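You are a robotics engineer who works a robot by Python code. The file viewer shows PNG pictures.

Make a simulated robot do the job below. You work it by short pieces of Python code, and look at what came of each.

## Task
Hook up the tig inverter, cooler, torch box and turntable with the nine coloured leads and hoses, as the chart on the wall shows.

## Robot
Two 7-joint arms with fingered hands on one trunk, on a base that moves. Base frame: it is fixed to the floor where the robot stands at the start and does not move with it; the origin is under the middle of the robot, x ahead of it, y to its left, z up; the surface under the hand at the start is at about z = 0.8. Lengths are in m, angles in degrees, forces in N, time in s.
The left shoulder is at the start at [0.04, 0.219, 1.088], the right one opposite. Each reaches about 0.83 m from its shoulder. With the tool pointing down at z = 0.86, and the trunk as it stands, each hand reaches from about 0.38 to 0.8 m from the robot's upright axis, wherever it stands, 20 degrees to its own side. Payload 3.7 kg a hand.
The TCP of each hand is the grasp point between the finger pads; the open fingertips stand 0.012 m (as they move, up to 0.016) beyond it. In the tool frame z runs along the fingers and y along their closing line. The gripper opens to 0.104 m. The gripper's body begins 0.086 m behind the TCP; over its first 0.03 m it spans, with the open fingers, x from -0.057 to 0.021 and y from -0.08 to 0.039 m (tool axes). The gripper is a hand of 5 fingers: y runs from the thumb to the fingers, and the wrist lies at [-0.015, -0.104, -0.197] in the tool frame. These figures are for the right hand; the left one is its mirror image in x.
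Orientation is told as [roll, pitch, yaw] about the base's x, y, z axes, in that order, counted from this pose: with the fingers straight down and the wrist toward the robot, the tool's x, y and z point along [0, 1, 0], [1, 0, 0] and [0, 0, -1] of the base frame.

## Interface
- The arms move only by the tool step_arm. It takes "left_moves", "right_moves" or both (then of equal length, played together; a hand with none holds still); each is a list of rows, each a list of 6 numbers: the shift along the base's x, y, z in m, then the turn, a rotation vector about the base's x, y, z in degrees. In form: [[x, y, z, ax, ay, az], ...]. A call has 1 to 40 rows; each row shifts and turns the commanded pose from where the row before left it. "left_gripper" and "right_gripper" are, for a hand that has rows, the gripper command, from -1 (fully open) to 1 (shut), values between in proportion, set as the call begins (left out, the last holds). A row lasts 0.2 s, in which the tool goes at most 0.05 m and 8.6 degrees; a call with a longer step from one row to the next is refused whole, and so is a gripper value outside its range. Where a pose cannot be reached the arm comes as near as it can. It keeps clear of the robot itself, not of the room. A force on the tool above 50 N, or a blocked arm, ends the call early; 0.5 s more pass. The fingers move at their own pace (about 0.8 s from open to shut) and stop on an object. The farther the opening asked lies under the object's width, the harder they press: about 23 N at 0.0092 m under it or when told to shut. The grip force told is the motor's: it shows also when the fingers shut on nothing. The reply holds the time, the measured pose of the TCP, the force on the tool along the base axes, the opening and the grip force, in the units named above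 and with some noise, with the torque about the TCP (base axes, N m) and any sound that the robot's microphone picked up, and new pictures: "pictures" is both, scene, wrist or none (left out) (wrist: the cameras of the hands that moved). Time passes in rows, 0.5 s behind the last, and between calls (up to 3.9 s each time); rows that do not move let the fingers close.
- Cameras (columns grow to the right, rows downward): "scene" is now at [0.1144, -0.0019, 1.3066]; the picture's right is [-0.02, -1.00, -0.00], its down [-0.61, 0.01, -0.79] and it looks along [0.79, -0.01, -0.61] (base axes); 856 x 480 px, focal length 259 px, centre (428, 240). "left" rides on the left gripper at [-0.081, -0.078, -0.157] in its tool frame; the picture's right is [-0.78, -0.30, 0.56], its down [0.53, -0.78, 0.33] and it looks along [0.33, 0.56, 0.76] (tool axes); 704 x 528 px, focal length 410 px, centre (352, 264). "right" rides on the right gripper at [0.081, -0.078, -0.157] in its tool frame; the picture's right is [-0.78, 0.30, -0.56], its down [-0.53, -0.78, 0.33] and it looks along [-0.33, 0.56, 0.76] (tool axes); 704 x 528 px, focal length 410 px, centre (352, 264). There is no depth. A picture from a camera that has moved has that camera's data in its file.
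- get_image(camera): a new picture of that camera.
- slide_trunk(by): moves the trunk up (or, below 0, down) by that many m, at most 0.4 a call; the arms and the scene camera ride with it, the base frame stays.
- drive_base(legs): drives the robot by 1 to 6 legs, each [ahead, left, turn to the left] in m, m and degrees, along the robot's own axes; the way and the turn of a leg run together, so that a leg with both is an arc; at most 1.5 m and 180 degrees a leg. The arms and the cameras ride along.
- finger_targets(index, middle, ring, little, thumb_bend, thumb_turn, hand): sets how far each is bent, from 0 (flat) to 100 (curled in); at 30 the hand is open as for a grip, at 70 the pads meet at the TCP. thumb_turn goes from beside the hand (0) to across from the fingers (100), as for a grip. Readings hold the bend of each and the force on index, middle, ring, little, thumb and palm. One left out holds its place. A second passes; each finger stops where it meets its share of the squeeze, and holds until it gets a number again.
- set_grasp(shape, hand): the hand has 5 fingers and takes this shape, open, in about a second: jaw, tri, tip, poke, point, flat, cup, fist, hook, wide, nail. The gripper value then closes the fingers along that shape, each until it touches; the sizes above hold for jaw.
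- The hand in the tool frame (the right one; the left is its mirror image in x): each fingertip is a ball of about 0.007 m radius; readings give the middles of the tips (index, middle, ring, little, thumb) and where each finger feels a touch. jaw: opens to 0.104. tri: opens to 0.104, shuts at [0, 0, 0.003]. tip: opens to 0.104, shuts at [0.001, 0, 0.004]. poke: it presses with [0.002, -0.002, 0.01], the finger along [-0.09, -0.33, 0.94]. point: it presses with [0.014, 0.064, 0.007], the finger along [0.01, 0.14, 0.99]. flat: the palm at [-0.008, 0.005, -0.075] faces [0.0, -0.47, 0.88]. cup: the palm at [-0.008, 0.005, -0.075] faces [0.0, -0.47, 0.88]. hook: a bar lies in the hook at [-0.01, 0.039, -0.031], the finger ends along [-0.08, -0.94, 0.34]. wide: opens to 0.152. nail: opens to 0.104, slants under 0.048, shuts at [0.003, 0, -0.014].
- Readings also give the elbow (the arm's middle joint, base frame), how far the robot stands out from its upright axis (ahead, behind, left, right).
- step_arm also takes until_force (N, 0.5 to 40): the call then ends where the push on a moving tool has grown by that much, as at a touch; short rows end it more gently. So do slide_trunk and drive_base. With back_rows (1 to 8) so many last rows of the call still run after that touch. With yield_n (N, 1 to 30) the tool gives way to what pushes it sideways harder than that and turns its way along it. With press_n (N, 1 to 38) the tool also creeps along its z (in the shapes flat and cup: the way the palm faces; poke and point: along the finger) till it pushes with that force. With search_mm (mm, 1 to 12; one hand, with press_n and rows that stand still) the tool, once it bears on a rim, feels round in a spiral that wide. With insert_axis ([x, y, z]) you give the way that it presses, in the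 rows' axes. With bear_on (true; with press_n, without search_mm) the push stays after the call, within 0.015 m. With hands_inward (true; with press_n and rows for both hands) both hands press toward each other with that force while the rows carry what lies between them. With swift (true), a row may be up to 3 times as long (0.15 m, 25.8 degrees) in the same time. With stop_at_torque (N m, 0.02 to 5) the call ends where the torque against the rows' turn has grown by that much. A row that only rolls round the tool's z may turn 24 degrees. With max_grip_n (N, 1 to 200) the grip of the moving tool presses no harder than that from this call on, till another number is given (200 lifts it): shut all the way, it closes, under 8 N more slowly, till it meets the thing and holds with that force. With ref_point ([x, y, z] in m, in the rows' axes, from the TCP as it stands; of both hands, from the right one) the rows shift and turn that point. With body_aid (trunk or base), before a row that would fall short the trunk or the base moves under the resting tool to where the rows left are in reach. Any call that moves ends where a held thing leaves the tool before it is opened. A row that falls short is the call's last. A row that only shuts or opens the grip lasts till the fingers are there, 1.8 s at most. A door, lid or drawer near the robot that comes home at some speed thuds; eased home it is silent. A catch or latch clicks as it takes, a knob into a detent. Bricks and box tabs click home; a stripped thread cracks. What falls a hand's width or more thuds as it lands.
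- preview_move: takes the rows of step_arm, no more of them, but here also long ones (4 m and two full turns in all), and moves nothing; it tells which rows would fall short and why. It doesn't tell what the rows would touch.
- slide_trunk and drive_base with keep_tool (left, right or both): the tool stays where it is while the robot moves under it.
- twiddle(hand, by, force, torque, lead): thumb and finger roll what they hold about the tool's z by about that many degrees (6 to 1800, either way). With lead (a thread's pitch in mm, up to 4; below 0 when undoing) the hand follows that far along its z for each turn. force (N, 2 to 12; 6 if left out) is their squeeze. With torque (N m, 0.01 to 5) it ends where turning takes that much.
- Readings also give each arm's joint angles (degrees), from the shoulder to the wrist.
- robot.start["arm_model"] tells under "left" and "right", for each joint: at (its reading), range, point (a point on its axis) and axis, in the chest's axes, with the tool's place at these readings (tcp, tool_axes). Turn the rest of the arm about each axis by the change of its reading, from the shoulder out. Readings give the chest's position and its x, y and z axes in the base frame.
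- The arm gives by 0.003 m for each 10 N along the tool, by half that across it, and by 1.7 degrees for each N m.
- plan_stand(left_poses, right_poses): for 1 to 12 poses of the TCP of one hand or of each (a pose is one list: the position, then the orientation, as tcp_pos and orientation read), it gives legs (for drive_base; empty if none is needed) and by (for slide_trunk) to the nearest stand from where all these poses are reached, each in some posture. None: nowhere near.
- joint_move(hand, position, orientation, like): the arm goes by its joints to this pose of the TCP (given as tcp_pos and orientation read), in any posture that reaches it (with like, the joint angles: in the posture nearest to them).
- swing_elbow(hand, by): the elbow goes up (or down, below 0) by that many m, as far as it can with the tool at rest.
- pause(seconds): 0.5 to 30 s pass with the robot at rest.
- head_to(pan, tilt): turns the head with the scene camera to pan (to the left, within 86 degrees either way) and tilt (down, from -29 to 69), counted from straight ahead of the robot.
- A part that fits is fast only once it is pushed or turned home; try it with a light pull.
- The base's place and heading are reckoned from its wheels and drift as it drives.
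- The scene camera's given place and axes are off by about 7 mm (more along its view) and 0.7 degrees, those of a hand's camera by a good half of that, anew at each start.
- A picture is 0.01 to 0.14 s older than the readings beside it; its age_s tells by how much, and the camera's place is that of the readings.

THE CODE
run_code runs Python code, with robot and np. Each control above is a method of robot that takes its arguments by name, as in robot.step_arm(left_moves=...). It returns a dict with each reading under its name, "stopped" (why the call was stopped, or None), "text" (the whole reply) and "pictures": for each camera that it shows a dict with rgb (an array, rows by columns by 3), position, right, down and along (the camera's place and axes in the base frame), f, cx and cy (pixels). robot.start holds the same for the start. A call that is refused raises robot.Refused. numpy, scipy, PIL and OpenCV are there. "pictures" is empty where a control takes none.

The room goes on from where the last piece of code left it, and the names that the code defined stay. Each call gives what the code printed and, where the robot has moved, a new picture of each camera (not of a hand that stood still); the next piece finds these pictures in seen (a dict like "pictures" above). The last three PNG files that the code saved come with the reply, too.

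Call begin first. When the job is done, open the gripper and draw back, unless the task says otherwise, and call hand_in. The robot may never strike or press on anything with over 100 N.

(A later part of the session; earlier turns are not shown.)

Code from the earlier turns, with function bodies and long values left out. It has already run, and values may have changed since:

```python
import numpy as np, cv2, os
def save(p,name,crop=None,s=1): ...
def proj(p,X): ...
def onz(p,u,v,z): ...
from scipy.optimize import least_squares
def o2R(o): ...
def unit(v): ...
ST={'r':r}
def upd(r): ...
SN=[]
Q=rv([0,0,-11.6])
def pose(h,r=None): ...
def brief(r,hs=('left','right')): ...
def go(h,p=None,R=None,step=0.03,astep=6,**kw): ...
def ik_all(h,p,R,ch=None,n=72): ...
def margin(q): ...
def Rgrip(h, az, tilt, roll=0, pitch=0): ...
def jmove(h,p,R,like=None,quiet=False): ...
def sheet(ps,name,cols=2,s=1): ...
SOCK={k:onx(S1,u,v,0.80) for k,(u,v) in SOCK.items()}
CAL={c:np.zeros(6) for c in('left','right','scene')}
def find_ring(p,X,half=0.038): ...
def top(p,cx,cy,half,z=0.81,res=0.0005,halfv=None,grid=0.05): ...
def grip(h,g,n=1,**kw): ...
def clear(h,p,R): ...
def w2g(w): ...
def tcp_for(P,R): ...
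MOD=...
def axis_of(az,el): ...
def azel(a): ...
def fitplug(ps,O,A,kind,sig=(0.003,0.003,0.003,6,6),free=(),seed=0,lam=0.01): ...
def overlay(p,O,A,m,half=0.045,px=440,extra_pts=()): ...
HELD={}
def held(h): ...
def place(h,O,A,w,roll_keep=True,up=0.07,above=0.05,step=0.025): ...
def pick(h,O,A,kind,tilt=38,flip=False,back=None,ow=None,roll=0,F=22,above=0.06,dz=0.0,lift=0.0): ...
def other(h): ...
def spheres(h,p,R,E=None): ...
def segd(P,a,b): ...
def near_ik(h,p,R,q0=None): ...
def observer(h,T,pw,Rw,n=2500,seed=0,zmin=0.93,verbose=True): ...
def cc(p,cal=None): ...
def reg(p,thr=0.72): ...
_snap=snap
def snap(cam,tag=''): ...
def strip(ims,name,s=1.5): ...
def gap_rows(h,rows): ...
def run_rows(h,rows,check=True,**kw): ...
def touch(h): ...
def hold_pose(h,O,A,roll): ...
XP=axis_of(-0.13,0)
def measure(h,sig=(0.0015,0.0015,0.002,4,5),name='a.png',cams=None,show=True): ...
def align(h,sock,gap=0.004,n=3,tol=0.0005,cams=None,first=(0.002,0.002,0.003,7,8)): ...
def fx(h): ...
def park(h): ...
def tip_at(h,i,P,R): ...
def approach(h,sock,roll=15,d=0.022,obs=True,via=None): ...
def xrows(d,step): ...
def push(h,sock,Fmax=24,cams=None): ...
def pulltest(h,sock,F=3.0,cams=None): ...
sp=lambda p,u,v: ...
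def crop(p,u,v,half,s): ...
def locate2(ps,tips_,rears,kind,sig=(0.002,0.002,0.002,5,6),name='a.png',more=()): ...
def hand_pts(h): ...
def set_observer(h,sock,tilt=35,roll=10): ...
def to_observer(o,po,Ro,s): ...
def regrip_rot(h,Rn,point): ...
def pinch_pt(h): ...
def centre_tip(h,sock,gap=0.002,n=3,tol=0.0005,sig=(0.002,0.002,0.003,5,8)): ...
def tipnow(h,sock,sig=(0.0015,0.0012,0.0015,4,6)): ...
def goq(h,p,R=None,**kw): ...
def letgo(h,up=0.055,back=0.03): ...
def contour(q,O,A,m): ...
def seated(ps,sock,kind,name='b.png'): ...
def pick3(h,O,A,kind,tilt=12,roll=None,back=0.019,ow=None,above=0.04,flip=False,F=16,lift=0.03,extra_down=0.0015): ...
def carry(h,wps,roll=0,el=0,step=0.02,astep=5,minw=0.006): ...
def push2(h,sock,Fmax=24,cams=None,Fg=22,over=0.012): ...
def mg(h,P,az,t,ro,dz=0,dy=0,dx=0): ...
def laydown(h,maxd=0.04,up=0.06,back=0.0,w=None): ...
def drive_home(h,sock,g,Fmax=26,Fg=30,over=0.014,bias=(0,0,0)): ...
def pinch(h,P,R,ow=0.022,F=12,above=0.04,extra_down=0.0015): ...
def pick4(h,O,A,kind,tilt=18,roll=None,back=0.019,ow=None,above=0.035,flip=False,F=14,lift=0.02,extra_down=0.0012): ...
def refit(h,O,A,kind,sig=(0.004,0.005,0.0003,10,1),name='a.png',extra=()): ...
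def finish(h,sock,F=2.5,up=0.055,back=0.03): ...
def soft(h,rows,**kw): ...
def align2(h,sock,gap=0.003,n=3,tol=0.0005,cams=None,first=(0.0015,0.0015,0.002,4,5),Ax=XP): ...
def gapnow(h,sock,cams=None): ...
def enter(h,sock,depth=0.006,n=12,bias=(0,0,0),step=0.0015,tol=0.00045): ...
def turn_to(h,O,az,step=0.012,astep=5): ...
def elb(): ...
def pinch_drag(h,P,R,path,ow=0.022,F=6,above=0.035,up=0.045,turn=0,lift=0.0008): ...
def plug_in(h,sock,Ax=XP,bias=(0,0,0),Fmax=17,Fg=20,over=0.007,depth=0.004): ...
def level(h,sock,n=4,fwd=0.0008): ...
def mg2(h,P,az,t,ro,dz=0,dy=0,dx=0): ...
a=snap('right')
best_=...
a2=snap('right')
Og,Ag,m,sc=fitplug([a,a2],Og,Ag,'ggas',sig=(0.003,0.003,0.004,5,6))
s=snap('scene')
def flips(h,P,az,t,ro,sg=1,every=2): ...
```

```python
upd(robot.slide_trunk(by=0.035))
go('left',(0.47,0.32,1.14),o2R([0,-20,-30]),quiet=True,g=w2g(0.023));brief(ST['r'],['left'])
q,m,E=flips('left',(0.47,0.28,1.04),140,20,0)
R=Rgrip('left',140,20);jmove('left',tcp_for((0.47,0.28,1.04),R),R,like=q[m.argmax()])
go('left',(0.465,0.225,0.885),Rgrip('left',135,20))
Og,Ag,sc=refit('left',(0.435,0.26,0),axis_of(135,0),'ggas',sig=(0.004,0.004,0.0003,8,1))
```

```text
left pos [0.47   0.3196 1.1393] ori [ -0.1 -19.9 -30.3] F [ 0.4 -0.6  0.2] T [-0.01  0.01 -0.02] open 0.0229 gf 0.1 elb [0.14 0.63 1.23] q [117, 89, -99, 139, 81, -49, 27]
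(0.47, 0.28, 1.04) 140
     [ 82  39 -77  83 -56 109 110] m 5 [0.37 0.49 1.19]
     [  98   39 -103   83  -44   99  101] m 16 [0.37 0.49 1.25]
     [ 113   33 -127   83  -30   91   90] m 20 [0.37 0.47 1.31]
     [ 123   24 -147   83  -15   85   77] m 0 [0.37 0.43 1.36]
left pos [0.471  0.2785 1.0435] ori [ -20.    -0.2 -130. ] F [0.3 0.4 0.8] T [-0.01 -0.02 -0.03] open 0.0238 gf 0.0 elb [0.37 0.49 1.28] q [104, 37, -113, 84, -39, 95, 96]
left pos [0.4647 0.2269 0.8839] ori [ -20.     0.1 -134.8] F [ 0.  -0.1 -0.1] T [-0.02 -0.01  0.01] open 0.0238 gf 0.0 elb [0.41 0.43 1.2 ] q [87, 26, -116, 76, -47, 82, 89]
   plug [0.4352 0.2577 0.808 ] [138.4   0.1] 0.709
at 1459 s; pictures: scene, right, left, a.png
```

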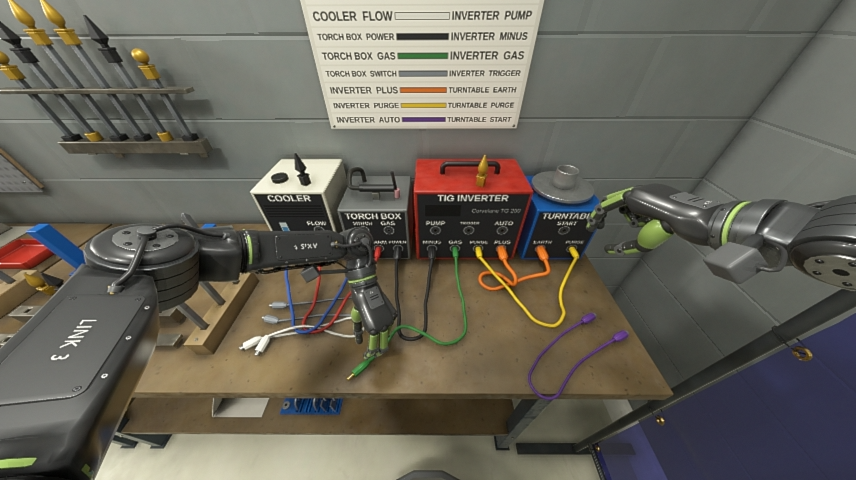

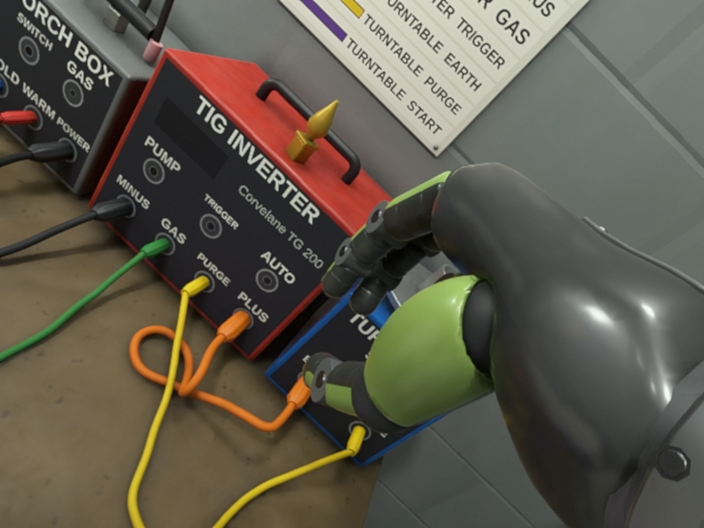

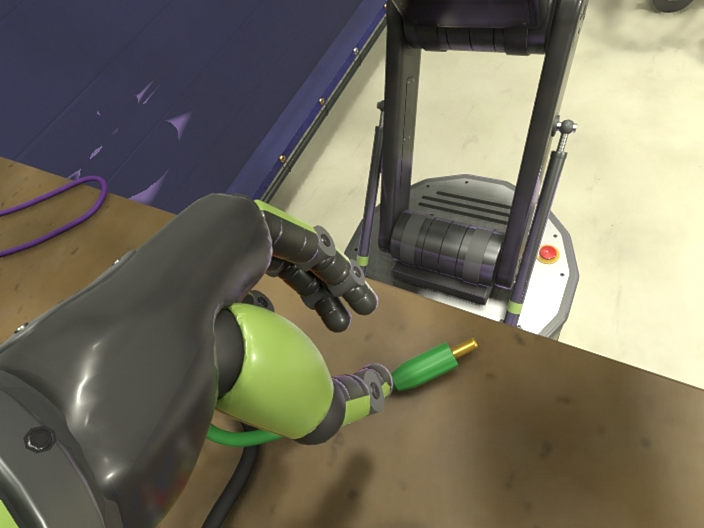

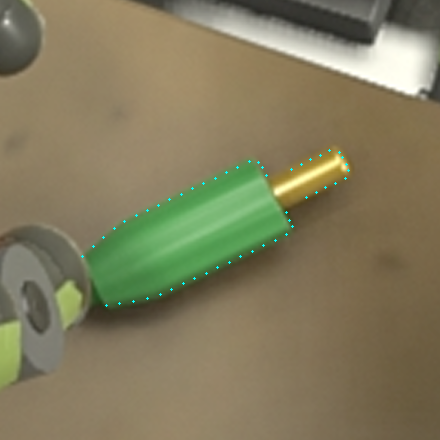

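```python
pick4('left',Og,Ag,'ggas',tilt=19,back=0.0195,F=12,lift=0.03)
carry('left',[(0.50,0.27,0.87,100),(0.58,0.25,0.89,55),(0.68,0.215,0.93,15)],roll=4,step=0.015);brief(ST['r'],['left'])
o,po,Ro,s_=set_observer('left','TGAS',25,12)
go('right',po+[-0.06,-0.06,0.05],Ro,quiet=True);go('right',po,Ro,quiet=True)
p,R=hold_pose('left',SOCK['TGAS']-0.042*XP,axis_of(0,2),12);go('left',p,R,step=0.012);touch('left')
O,A=tipnow('left','TGAS',sig=(0.002,0.002,0.003,6,8));print(HELD['left']['O'],HELD['left']['A'])
c=clear('left',*hold_pose('left',SOCK['TGAS'],XP,12))[:3];print(c)
```

```text
roll -7 down [ 1.2 -0.6  4.8] touched True  half [0.9 0.1 3.9] Fz 3.2 open 0.0172
   shut [0.9 0.5 3.7] F [ 0.3 -0.   2.4]   t=1467 open 8.9 I(5N)[-8, 8, 6] M(6N)[8, 7, 3] T(12N)[1, -9, 5]
   t=1468 open 8.9 I(4N)[-8, 7, 6] M(5N)[8, 9, 4] T(8N)[1, -8, 5]
   t=1469 open 8.9 I(4N)[-8, 7, 6] M(5N)[8, 8, 3] T(8N)[0, -8, 5]
  at [0.5  0.27 0.87] 100 F [ 0.2  0.  -1.2]   t=1471 open 8.9 I(4N)[-9, 8, 6] M(5N)[8, 8, 2] T(8N)[0, -8, 5]
  at [0.58 0.25 0.89] 55 F [-0.2 -0.6 -0.9]   t=1473 open 9.3 I(4N)[-9, 8, 6] M(4N)[7, 8, 3] T(8N)[0, -8, 5]
  at [0.68  0.215 0.93 ] 15 F [ 0.  -0.2  0.2]   t=1476 open 9.3 I(4N)[-9, 8, 6] M(4N)[8, 8, 2] T(8N)[0, -8, 5]
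left pos [0.6603 0.2102 0.9361] ori [-18.9   3.8 105. ] F [ 0.  -0.2  0.2] T [ 0.02 -0.02  0.  ] open 0.0093 gf 8.7 elb [0.43 0.31 1.24] q [96, 3, -122, 64, -95, 92, -8]
observer [0.7093 0.0177 0.9745] [-25. -58.  80.] dist 0.38 angle 72 gap 0.09 margin 38
left pos [0.7341 0.2085 0.939 ] ori [-21.2  12.1  90.1] F [ 0.7 -0.7 -0.3] T [ 0.01 -0.02  0.01] open 0.0085 gf 7.8 elb [0.43 0.33 1.24] q [93, 6, -118, 55, -102, 78, -27]
   t=1483 open 8.5 I(4N)[-9, 7, 6] M(5N)[8, 7, 5] T(8N)[-1, -7, 5]
   sock-tip mm [25.4 -2.  -3.4] [1.4 6.3] 0.536
[-0.0196  0.0006  0.0108] [-0.9669 -0.0012  0.2552]
[(np.float64(0.0081), 'cam', 'torch'), (np.float64(0.0126), 'thenar', 'torchbox'), (np.float64(0.0144), 'index', 'torchbox')]
at 1483 s; pictures: scene, right, left, a.png
```

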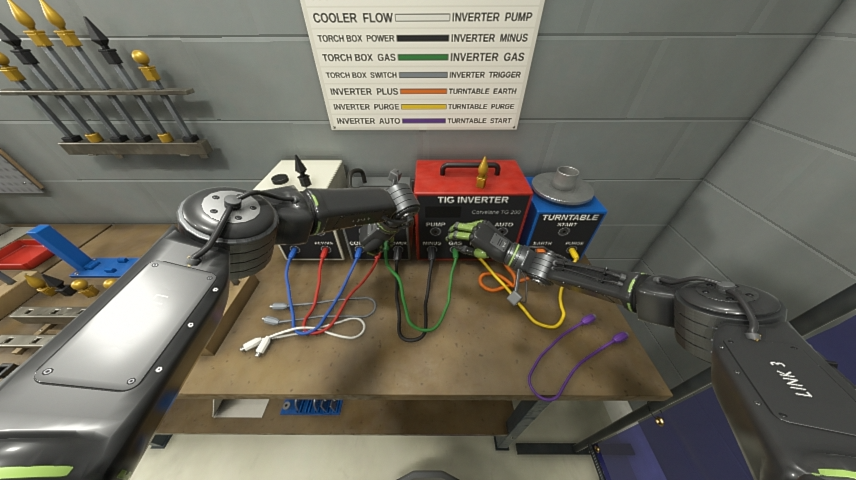

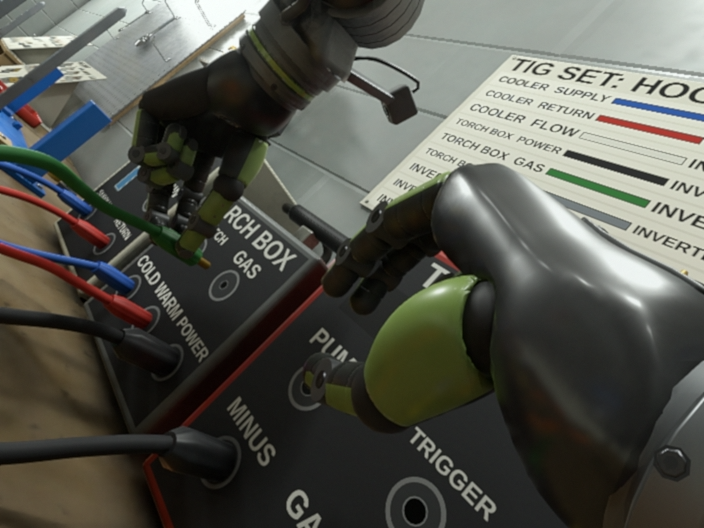

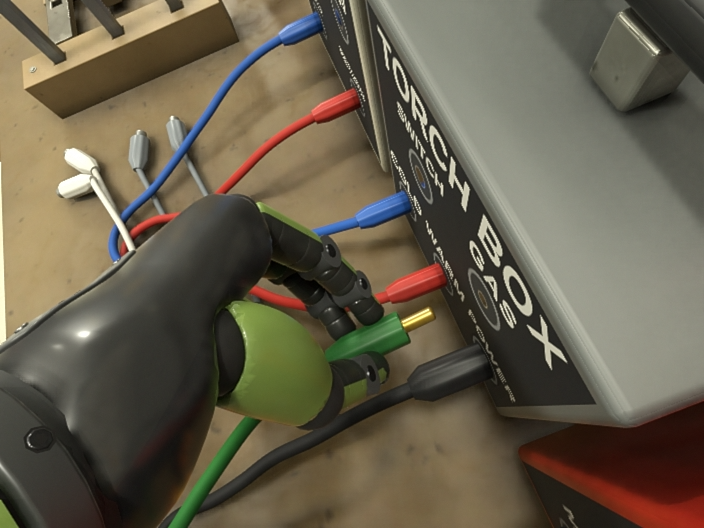

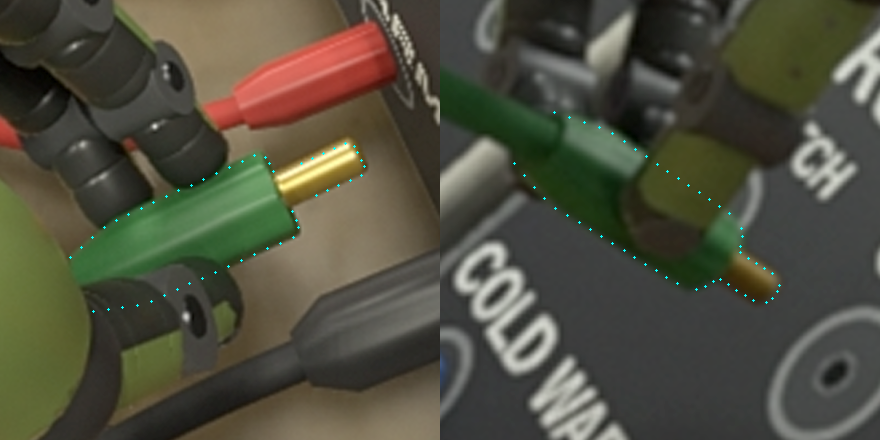

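```python
def enter(h,sock,depth=0.004,n=10,bias=(0,0,0),step=0.0015,tol=0.00045):
    Lp=MOD[HELD[h]['kind']]['Lp'];S=SOCK[sock]+np.array(bias)
    for i in range(n):
        O,A,s=measure(h,sig=(0.001,0.001,0.0012,2.5,2.5));e=S-(O+Lp*A);F=Q.T@ST['r'][h+'_ft_force']
        print('   tip',(e*1000).round(1),np.round(azel(A),1),'F',F.round(1),s)
        lat=np.hypot(e[1],e[2])
        if e[0]<-0.0017 and lat<0.0016:
            for j in range(3):
                g=level(h,sock,n=0)
                if g<Lp-depth:return True
                O,A=held(h);d=SOCK[sock]-(O-0.018*A);d[0]=0;d=d*0.6+0.0016*XP
                r=run_rows(h,[list(d)+[0,0,0],[0]*6],check=False,quiet=True)
                if (Q.T@r[h+'_ft_force'])[0]<-6:break
            return level(h,sock,n=0)<Lp-depth*0.8
        if F[0]<-2.5 and lat>0.0012: d=np.array([-0.002,e[1],e[2]])
        elif lat>tol*2: d=np.array([max(e[0]-0.001,-0.0015),e[1]*0.85,e[2]*0.85])
        elif lat>tol: d=np.array([max(e[0]-0.0003,0.0004),e[1]*0.8,e[2]*0.8])
        else: d=np.array([max(e[0],0)+step,e[1]*0.5,e[2]*0.5])
        if F[0]<-7: print('   force');return False
        run_rows(h,[list(d)+[0,0,0],[0]*6],check=False,quiet=True)
    return False
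go('left',*hold_pose('left',SOCK['TGAS']-0.036*XP,axis_of(0,3),20),step=0.01,quiet=True)
print(clear('left',*hold_pose('left',SOCK['TGAS']+0.004*XP,axis_of(0,2),20))[:3])
ok=plug_in('left','TGAS',Ax=axis_of(0,2.5),bias=(0,0,0.0))
```

```text
[(np.float64(0.0108), 'thenar', 'torchbox'), (np.float64(0.0112), 'index', 'torchbox'), (np.float64(0.0138), 'cam', 'torch')]
   tip err mm [16.8  2.5 -1.5] az,el [-0.2  3.1] score 0.508
   tip err mm [ 0.3 -0.3 -0. ] az,el [-0.1  3.6] score 0.472
   tip [ 4.3 -0.3  0.1] [-0.2  3.4] F [ 0.1  0.3 -0.6] 0.487
   tip [ 0.8 -1.4 -0.4] [-0.9  5.7] F [-2.5  0.  -0.6] 0.473
   tip [ 2.8 -0.7 -0.8] [1.8 5.6] F [-2.8  0.2  0.4] 0.462
   tip [ 2.7 -0.2 -0.4] [2.6 6.3] F [-5.5  0.6  0.8] 0.462
Traceback (most recent call last):
  File "code156", line 4, in plug_in
    if not enter(h,sock,bias=bias,depth=depth): print('NOT ENTERED');return False
           ~~~~~^^^^^^^^^^^^^^^^^^^^^^^^^^^^^^
  File "code177", line 20, in enter
    run_rows(h,[list(d)+[0,0,0],[0]*6],check=False,quiet=True)
    ~~~~~~~~^^^^^^^^^^^^^^^^^^^^^^^^^^^^^^^^^^^^^^^^^^^^^^^^^^
  File "code45", line 12, in run_rows
    return _run_rows(h,rows,check=check,**kw)
  File "code10", line 34, in run_rows
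    if r.get('stopped') and 'until_force' not in kw and 'press_n' not in kw and 'stop_at_torque' not in kw: raise RuntimeError(r['stopped'])
                                                                                                            ^^^^^^^^^^^^^^^^^^^^^^^^^^^^^^^^
RuntimeError: stopped in row 2 (left hand): the held thing left the tool; the commanded pose is now the measured one
at 1488 s; pictures: scene, left, b.png, a.png
```

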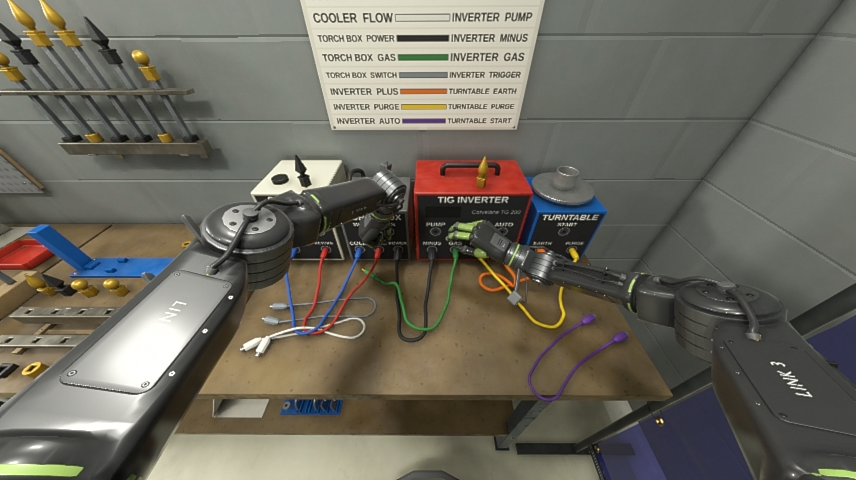

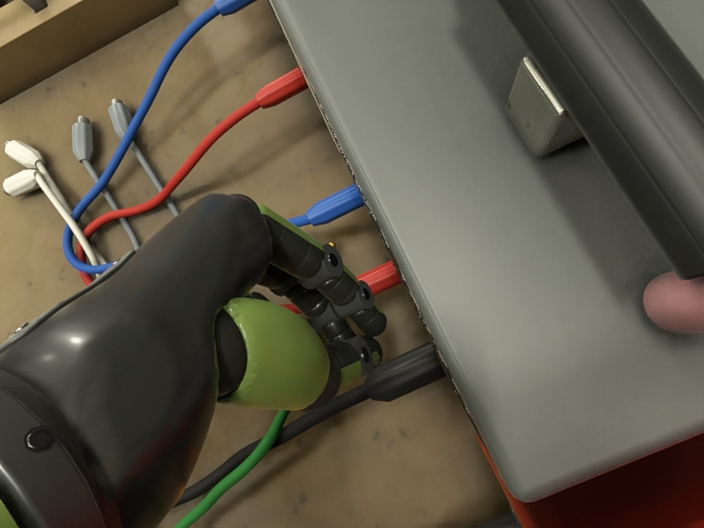

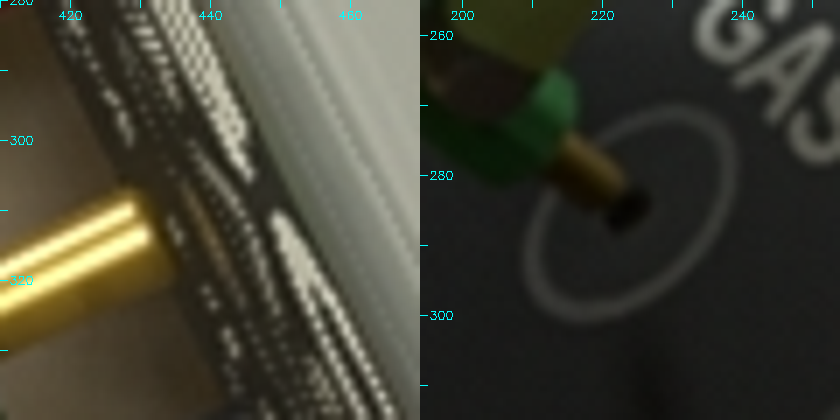

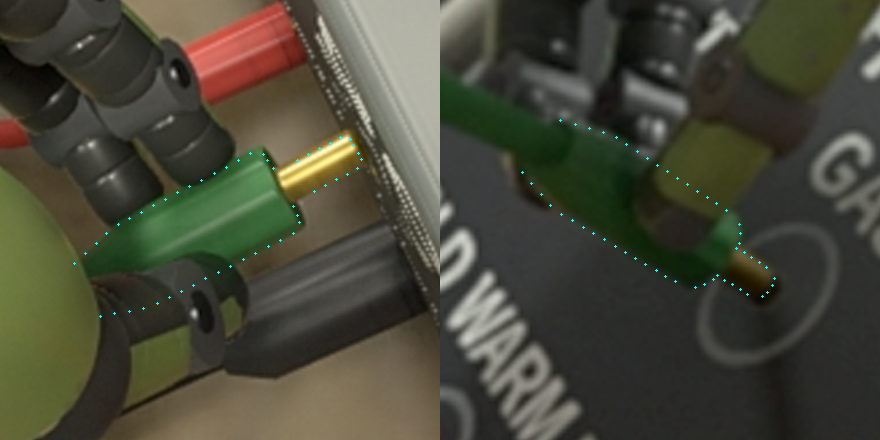

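```python
print(ST['r']['text'][:600])
p,R=pose('left');goq('left',p+[-0.08,0.0,0.02],R,g=w2g(0.023),quiet=True)
a=snap('left');b=snap('right');s=snap('scene');print(a['rings'],SN[a['id']].get('D')*1000,b['rings'],SN[b['id']].get('D')*1000)
save(a,'a.png',s=1.4);save(b,'b.png',s=1.4)
```

```text
clock: 1487.8
left_tcp_pos: [0.7919, 0.0514, 0.937]
left_orientation: [-17.7, 20.0, 77.3]
left_ft_force: [0.1, 0.0, -0.5]
left_ft_torque: [0.0, -0.03, 0.02]
left_opening: 0.0
left_finger_force: 5.5
left_shape: tri
left_bend: [70.0, 71.0, 96.0, 96.0, 70.0, 100.0]
left_finger forces: [0.1, 0.0, 0.1, 0.0, 0.0, 0.0]
left_fingertips: [[-0.0091, 0.0061, 0.0045], [0.0087, 0.0058, 0.0034], [0.0255, -0.0083, -0.0552], [0.0365, -0.0091, -0.0621], [0.0003, -0.0048, 0.003]]
left_joint angles: [89.1, 3.8, -112.7, 38.2, -96.2, 73.5, -43.9]
left_elbow: [0.4885, 0.2176, 1.2172]
right_tcp_pos: [0.6962, -0.1259
['SWITCH', 'TGAS'] [-1.0303 -1.543   1.4039  0.0928 -0.5886 -0.681 ] ['SWITCH', 'TGAS'] [-0.2547 -0.5832 -0.1718  0.6566 -0.5862  0.1139]
at 1489 s; pictures: scene, left, a.png, b.png
```

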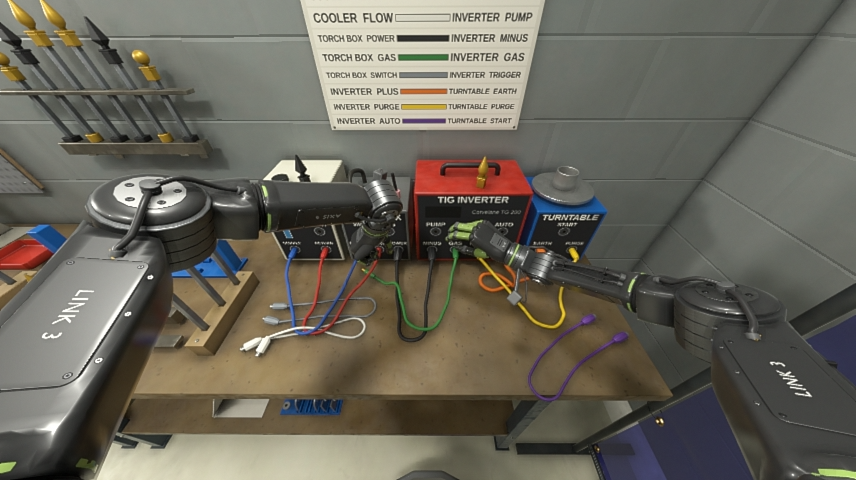

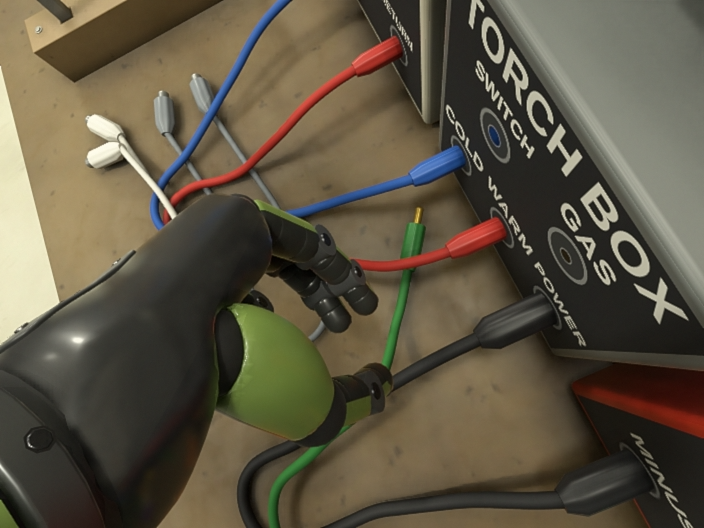

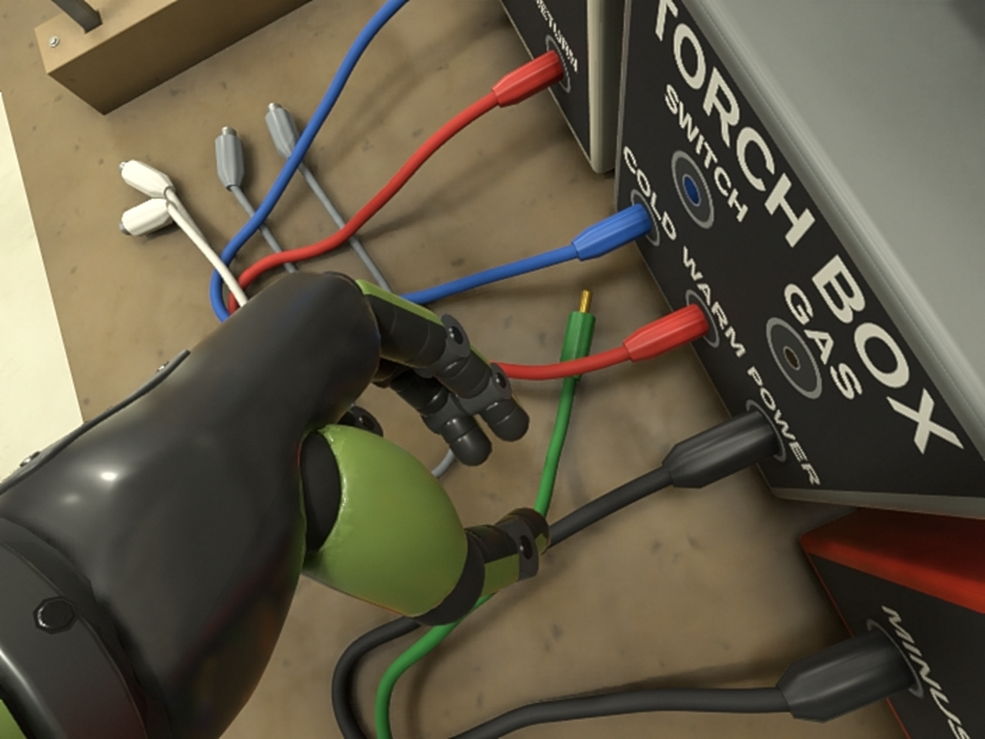

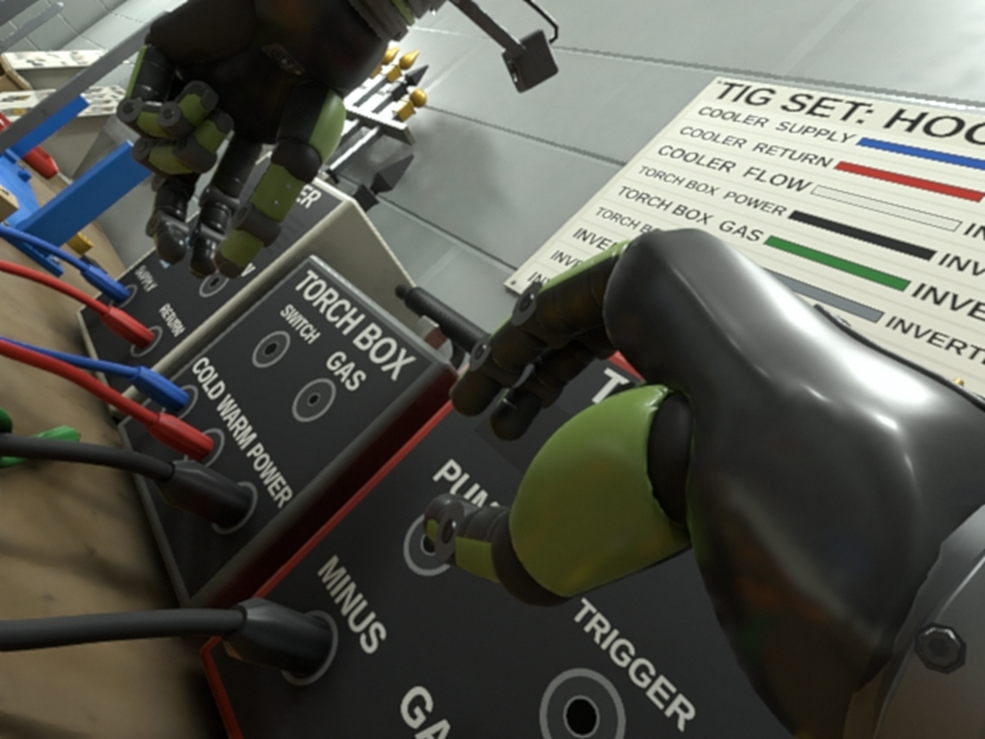

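```python
a0=a
go('left',(0.56,0.33,0.98),Rgrip('left',50,20,-5),quiet=True);go('left',(0.47,0.40,1.05),Rgrip('left',120,15),quiet=True)
go('right',(0.64,-0.02,1.02),quiet=True)
upd(robot.set_grasp(shape='tip',hand='right'))
go('right',(0.58,0.06,0.93),Rgrip('right',45,18),g=w2g(0.022))
b=snap('right');s=snap('scene')
sheet([top(x,0.64,0.16,0.12,z=0.83,res=0.0004,halfv=0.13) for x in (a0,b,s)],'a.png',3)
```

```text
right pos [0.5809 0.062  0.9303] ori [ 18.   -0.1 -45. ] F [ 0.3  0.4 -1. ] T [0. 0. 0.] open 0.0235 gf 0.1 elb [ 0.35 -0.18  1.02] q [46, 12, -61, 104, 6, -110, 107]
at 1505 s; pictures: scene, right, left, a.png
```

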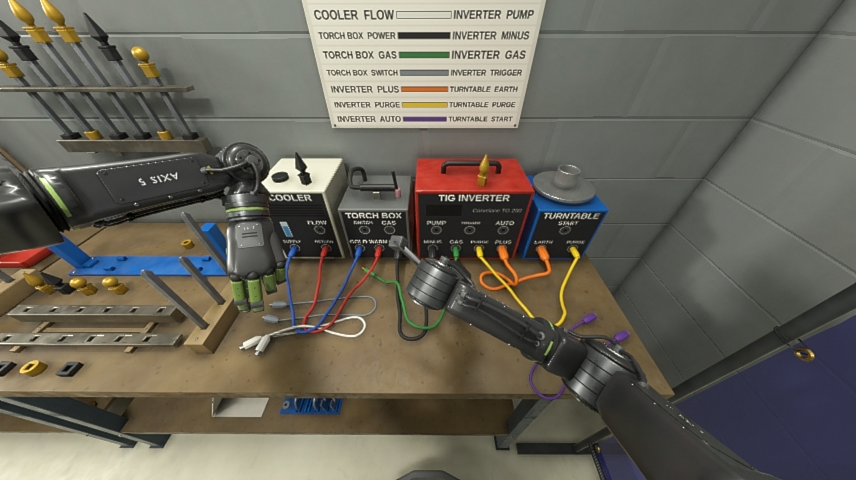

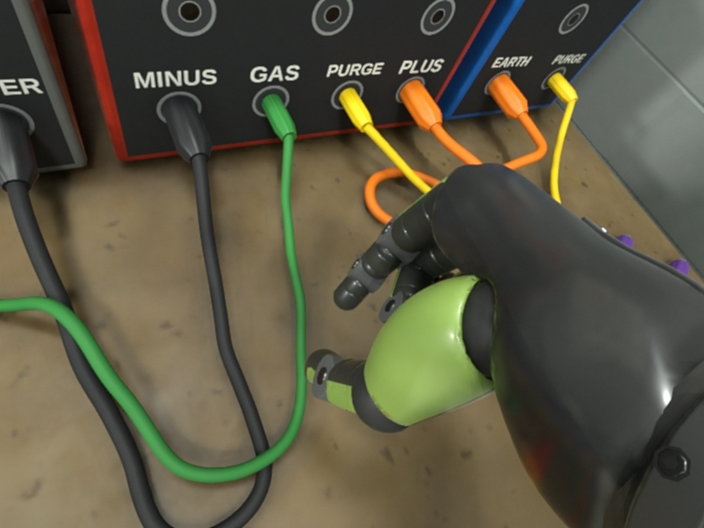

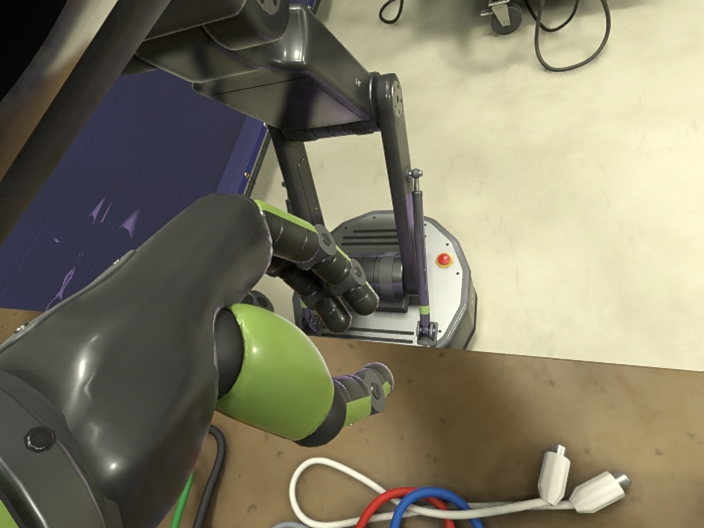

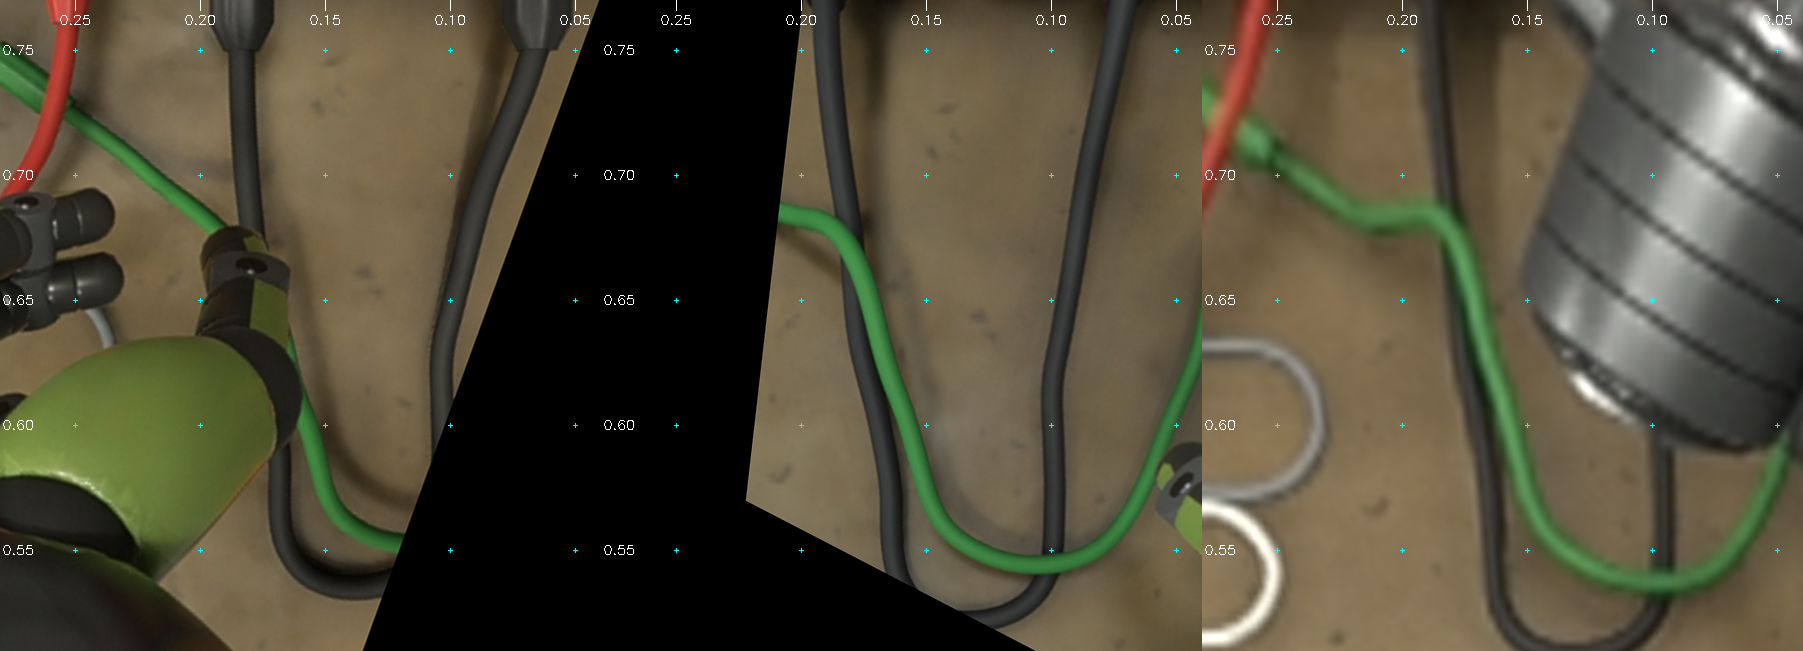

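```python
pinch('right',(0.553,0.121,0.812),Rgrip('right',72,0,0),ow=0.019,F=10)
go('right',(0.55,0.13,0.90),Rgrip('right',80,0),step=0.012);b1=snap('scene')
go('right',(0.51,0.17,0.97),Rgrip('right',100,0),step=0.012);b2=snap('scene');touch('right')
sheet([top(x,0.6,0.18,0.2,z=0.805,res=0.0007,halfv=0.22) for x in (b1,b2)],'a.png',2)
```

```text
down [ 2.4 -2.4  0.8] touched False
   t=1512 open 0.1 
   t=1514 open 0.1 
right pos [0.5501 0.1312 0.9   ] ori [-0.1  0.1 -9.8] F [ 0.9 -0.2 -0.3] T [ 0.01 -0.01 -0.02] open 0.0001 gf 10.1 elb [ 0.38 -0.15  1.03] q [53, 7, -72, 97, 16, -101, 81]
right pos [0.5189 0.16   0.9662] ori [-0.6  0.   9. ] F [ 17.2 -11.8  -8.2] T [0.14 0.14 0.  ] open 0.0001 gf 10.0 elb [ 0.4  -0.14  1.07] q [59, 6, -71, 107, 25, -103, 69]
   t=1517 open 0.1
at 1518 s; pictures: scene, right, a.png
```

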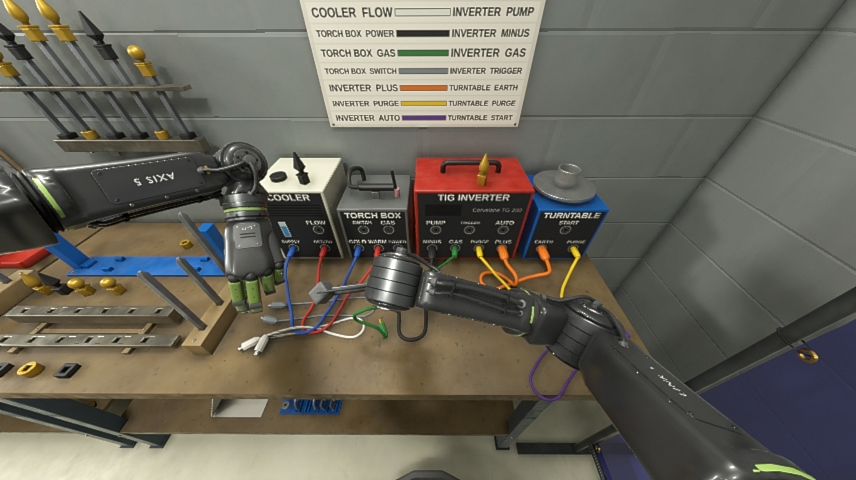

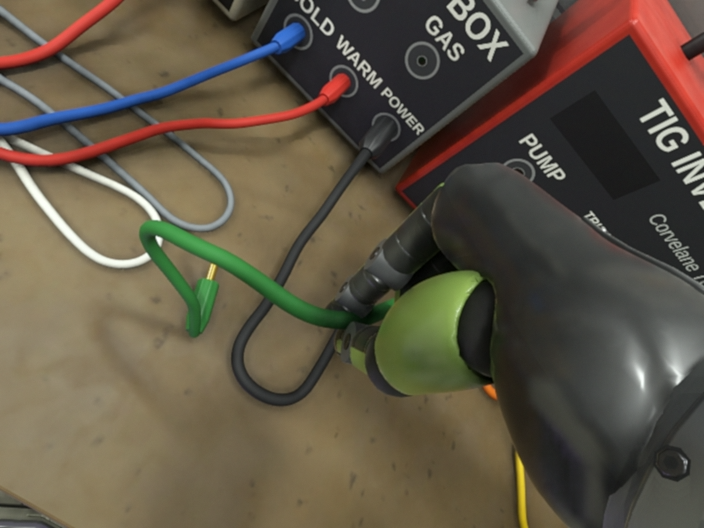

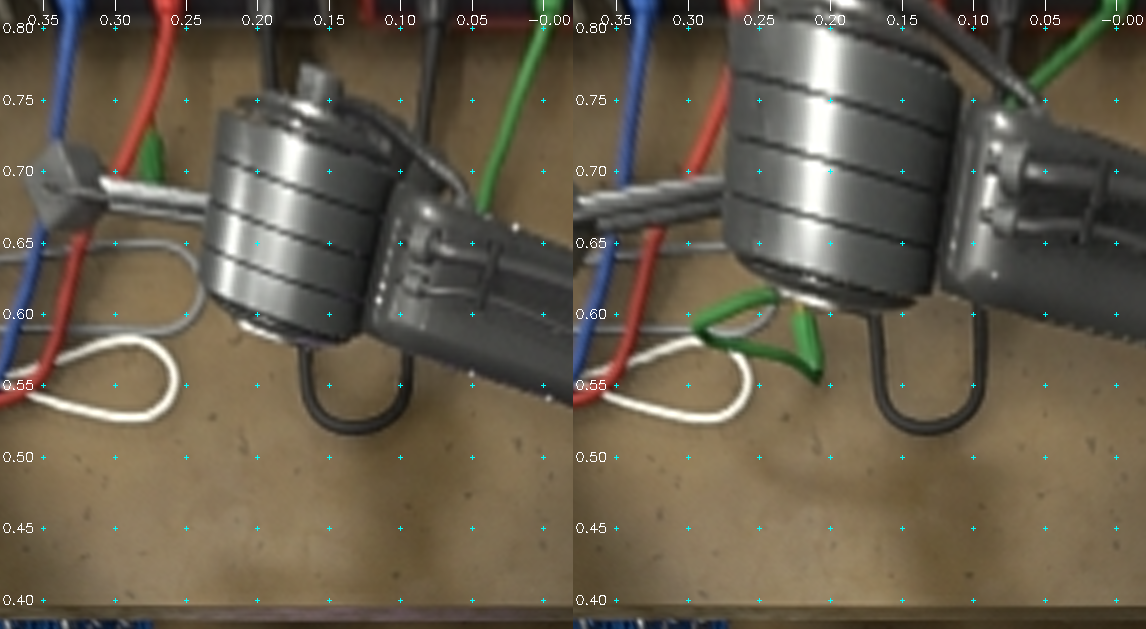

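```python
go('right',(0.545,0.135,0.945),step=0.015)
go('right',(0.535,0.09,0.87),Rgrip('right',110,0),step=0.012)
go('right',(0.51,0.06,0.83),Rgrip('right',115,0),step=0.012)
grip('right',w2g(0.028),n=3,quiet=True);goq('right',(0.52,0.04,0.93),step=0.02,quiet=True)
go('right',(0.60,-0.05,0.96),Rgrip('right',60,20),quiet=True)
b=snap('right');s=snap('scene');print(b['rings'],SN[b['id']]['D']*1000);seated([b],'IGAS','ggas')
save(top(s,0.6,0.15,0.3,z=0.805,res=0.0007,halfv=0.22),'a.png')
```

```text
right pos [0.5367 0.1434 0.9475] ori [-0.2  0.  10. ] F [-0.1 -0.6 -0.3] T [ 0.01  0.01 -0.01] open 0.0001 gf 9.9 elb [ 0.39 -0.16  1.06] q [58, 10, -70, 105, 25, -97, 66]
right pos [0.5344 0.0915 0.8698] ori [ 0.1  0.3 19.8] F [-0.9  0.2  0.4] T [-0.04  0.   -0.03] open 0.0001 gf 9.9 elb [ 0.35 -0.24  1.04] q [50, 24, -74, 107, 24, -78, 57]
right pos [0.5098 0.0588 0.8308] ori [-0.1 -0.2 25.4] F [-0.7  0.6 -0.5] T [ 0.01 -0.02  0.02] open 0.0001 gf 10.0 elb [ 0.32 -0.28  1.03] q [45, 31, -76, 111, 22, -69, 54]
['PUMP', 'TRIG', 'AUTO', 'START'] [-0.155   0.1829 -0.8518  0.3674  0.8824 -1.1025]
   IGAS seated: gap mm [ 1.2 -0.2  0.1] [-1.5 -0.6] 0.715
at 1528 s; pictures: scene, right, b.png, a.png
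```

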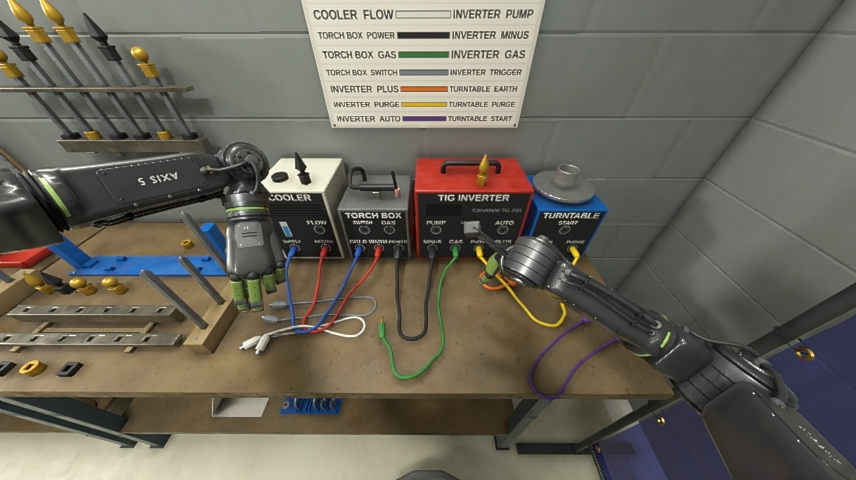

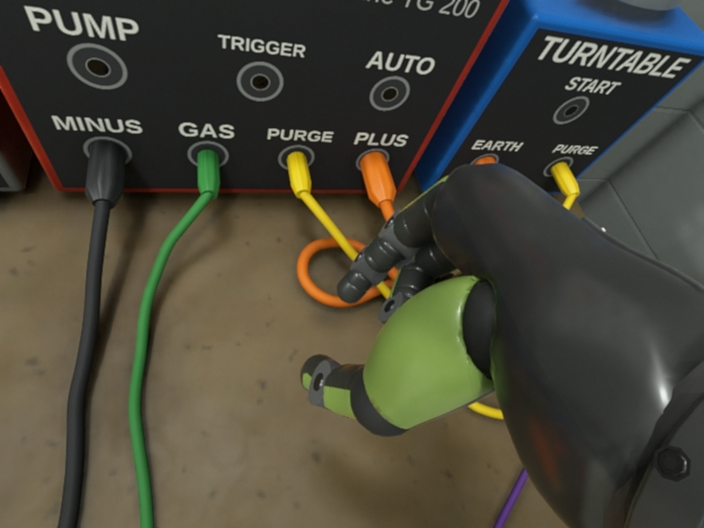

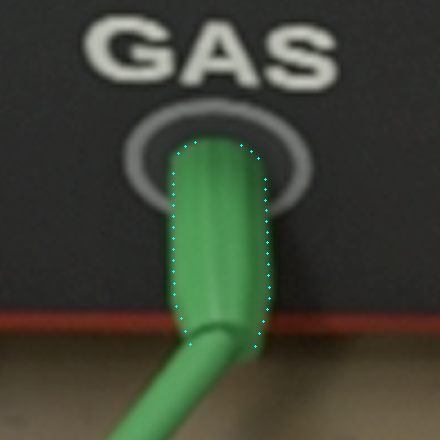

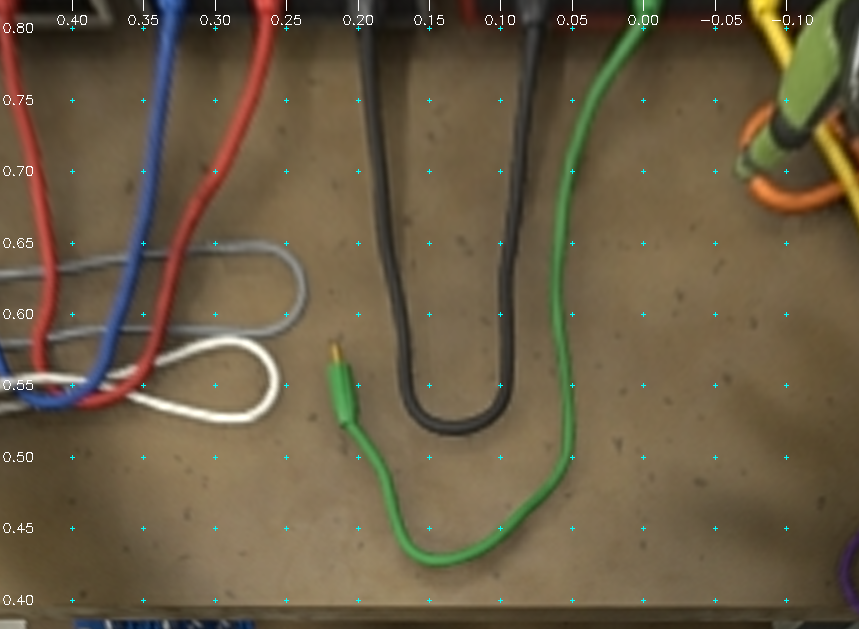

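```python
LAST={}
def snap(cam,tag=''):
    p=_snap(cam,tag);L=LAST.get(cam);D0=None
    if L is not None and cam!='scene' and np.linalg.norm(L['pos']-p['position'])<0.13 and L['along']@p['along']>0.93 and L['flip']==np.sign(ST['r'][cam+'_joint angles'][5]): D0=L['D']
    p['rings']=reg2(p,D0)
    if len(p['rings'])>=2 and cam!='scene': LAST[cam]=dict(pos=p['position'],along=p['along'],D=SN[p['id']]['D'].copy(),flip=np.sign(ST['r'][cam+'_joint angles'][5]))
    return p
def reg2(p,D0=None,thr=0.72):
    D0=np.zeros(6) if D0 is None else D0
    SN[p['id']]['D']=D0.copy();q=cc(p);obs=[]
    for k,X in SOCK.items():
        f=find_ring(q,X,half=0.027)
        if f and f[1]>thr:obs.append((X,f[0],k))
    if not obs:return []
    X=np.array([o[0] for o in obs]);uv=np.array([o[1] for o in obs]);sg=np.r_[[0.001]*3,[0.0015]*3]
    if p['cam']=='scene':sg=sg*1.5
    s=least_squares(lambda d:np.r_[((proj(cc(p,CAL[p['cam']]+D0+d*sg),X)-uv)/0.2).ravel(),d],np.zeros(6),loss='soft_l1')
    SN[p['id']]['D']=D0+s.x*sg;return [o[2] for o in obs]
upd(robot.set_grasp(shape='tri',hand='right'));go('right',(0.60,-0.12,1.02),Rgrip('right',70,20),g=w2g(0.03),quiet=True)
flips('left',(0.548,0.212,0.81),8,23,-8,every=1)
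go('left',(0.50,0.32,0.95),Rgrip('left',70,15),quiet=True)
go('left',(0.53,0.225,0.875),Rgrip('left',15,20,-5))
Og,Ag,sc=refit('left',(0.567,0.214,0),axis_of(8,0),'ggas',sig=(0.004,0.004,0.0003,8,1))
```

```text
(0.548, 0.212, 0.81) 8
     [  65    8 -104   79 -136  114    2] m 0 [0.4  0.33 1.08]
     [  71    6 -112   79 -127  109    7] m 5 [0.41 0.33 1.11]
     [  76    3 -121   79 -118  104   10] m 11 [0.42 0.31 1.13]
     [  81    0 -129   79 -110   98   13] m 17 [0.43 0.29 1.16]
     [  86   -4 -137   79 -103   91   15] m 10 [0.43 0.27 1.18]
     [  90   -9 -144   79  -95   85   16] m 2 [0.43 0.25 1.2 ]
left pos [0.5305 0.2276 0.8764] ori [-19.9   5.  104.9] F [ 1.  -0.6  0.5] T [-0.   -0.03  0.03] open 0.0256 gf 0.1 elb [0.43 0.36 1.23] q [94, 13, -124, 98, -102, 92, 20]
   plug [0.5594 0.2112 0.808 ] [10.2  0. ] 0.58
at 1537 s; pictures: scene, right, left, a.png
```

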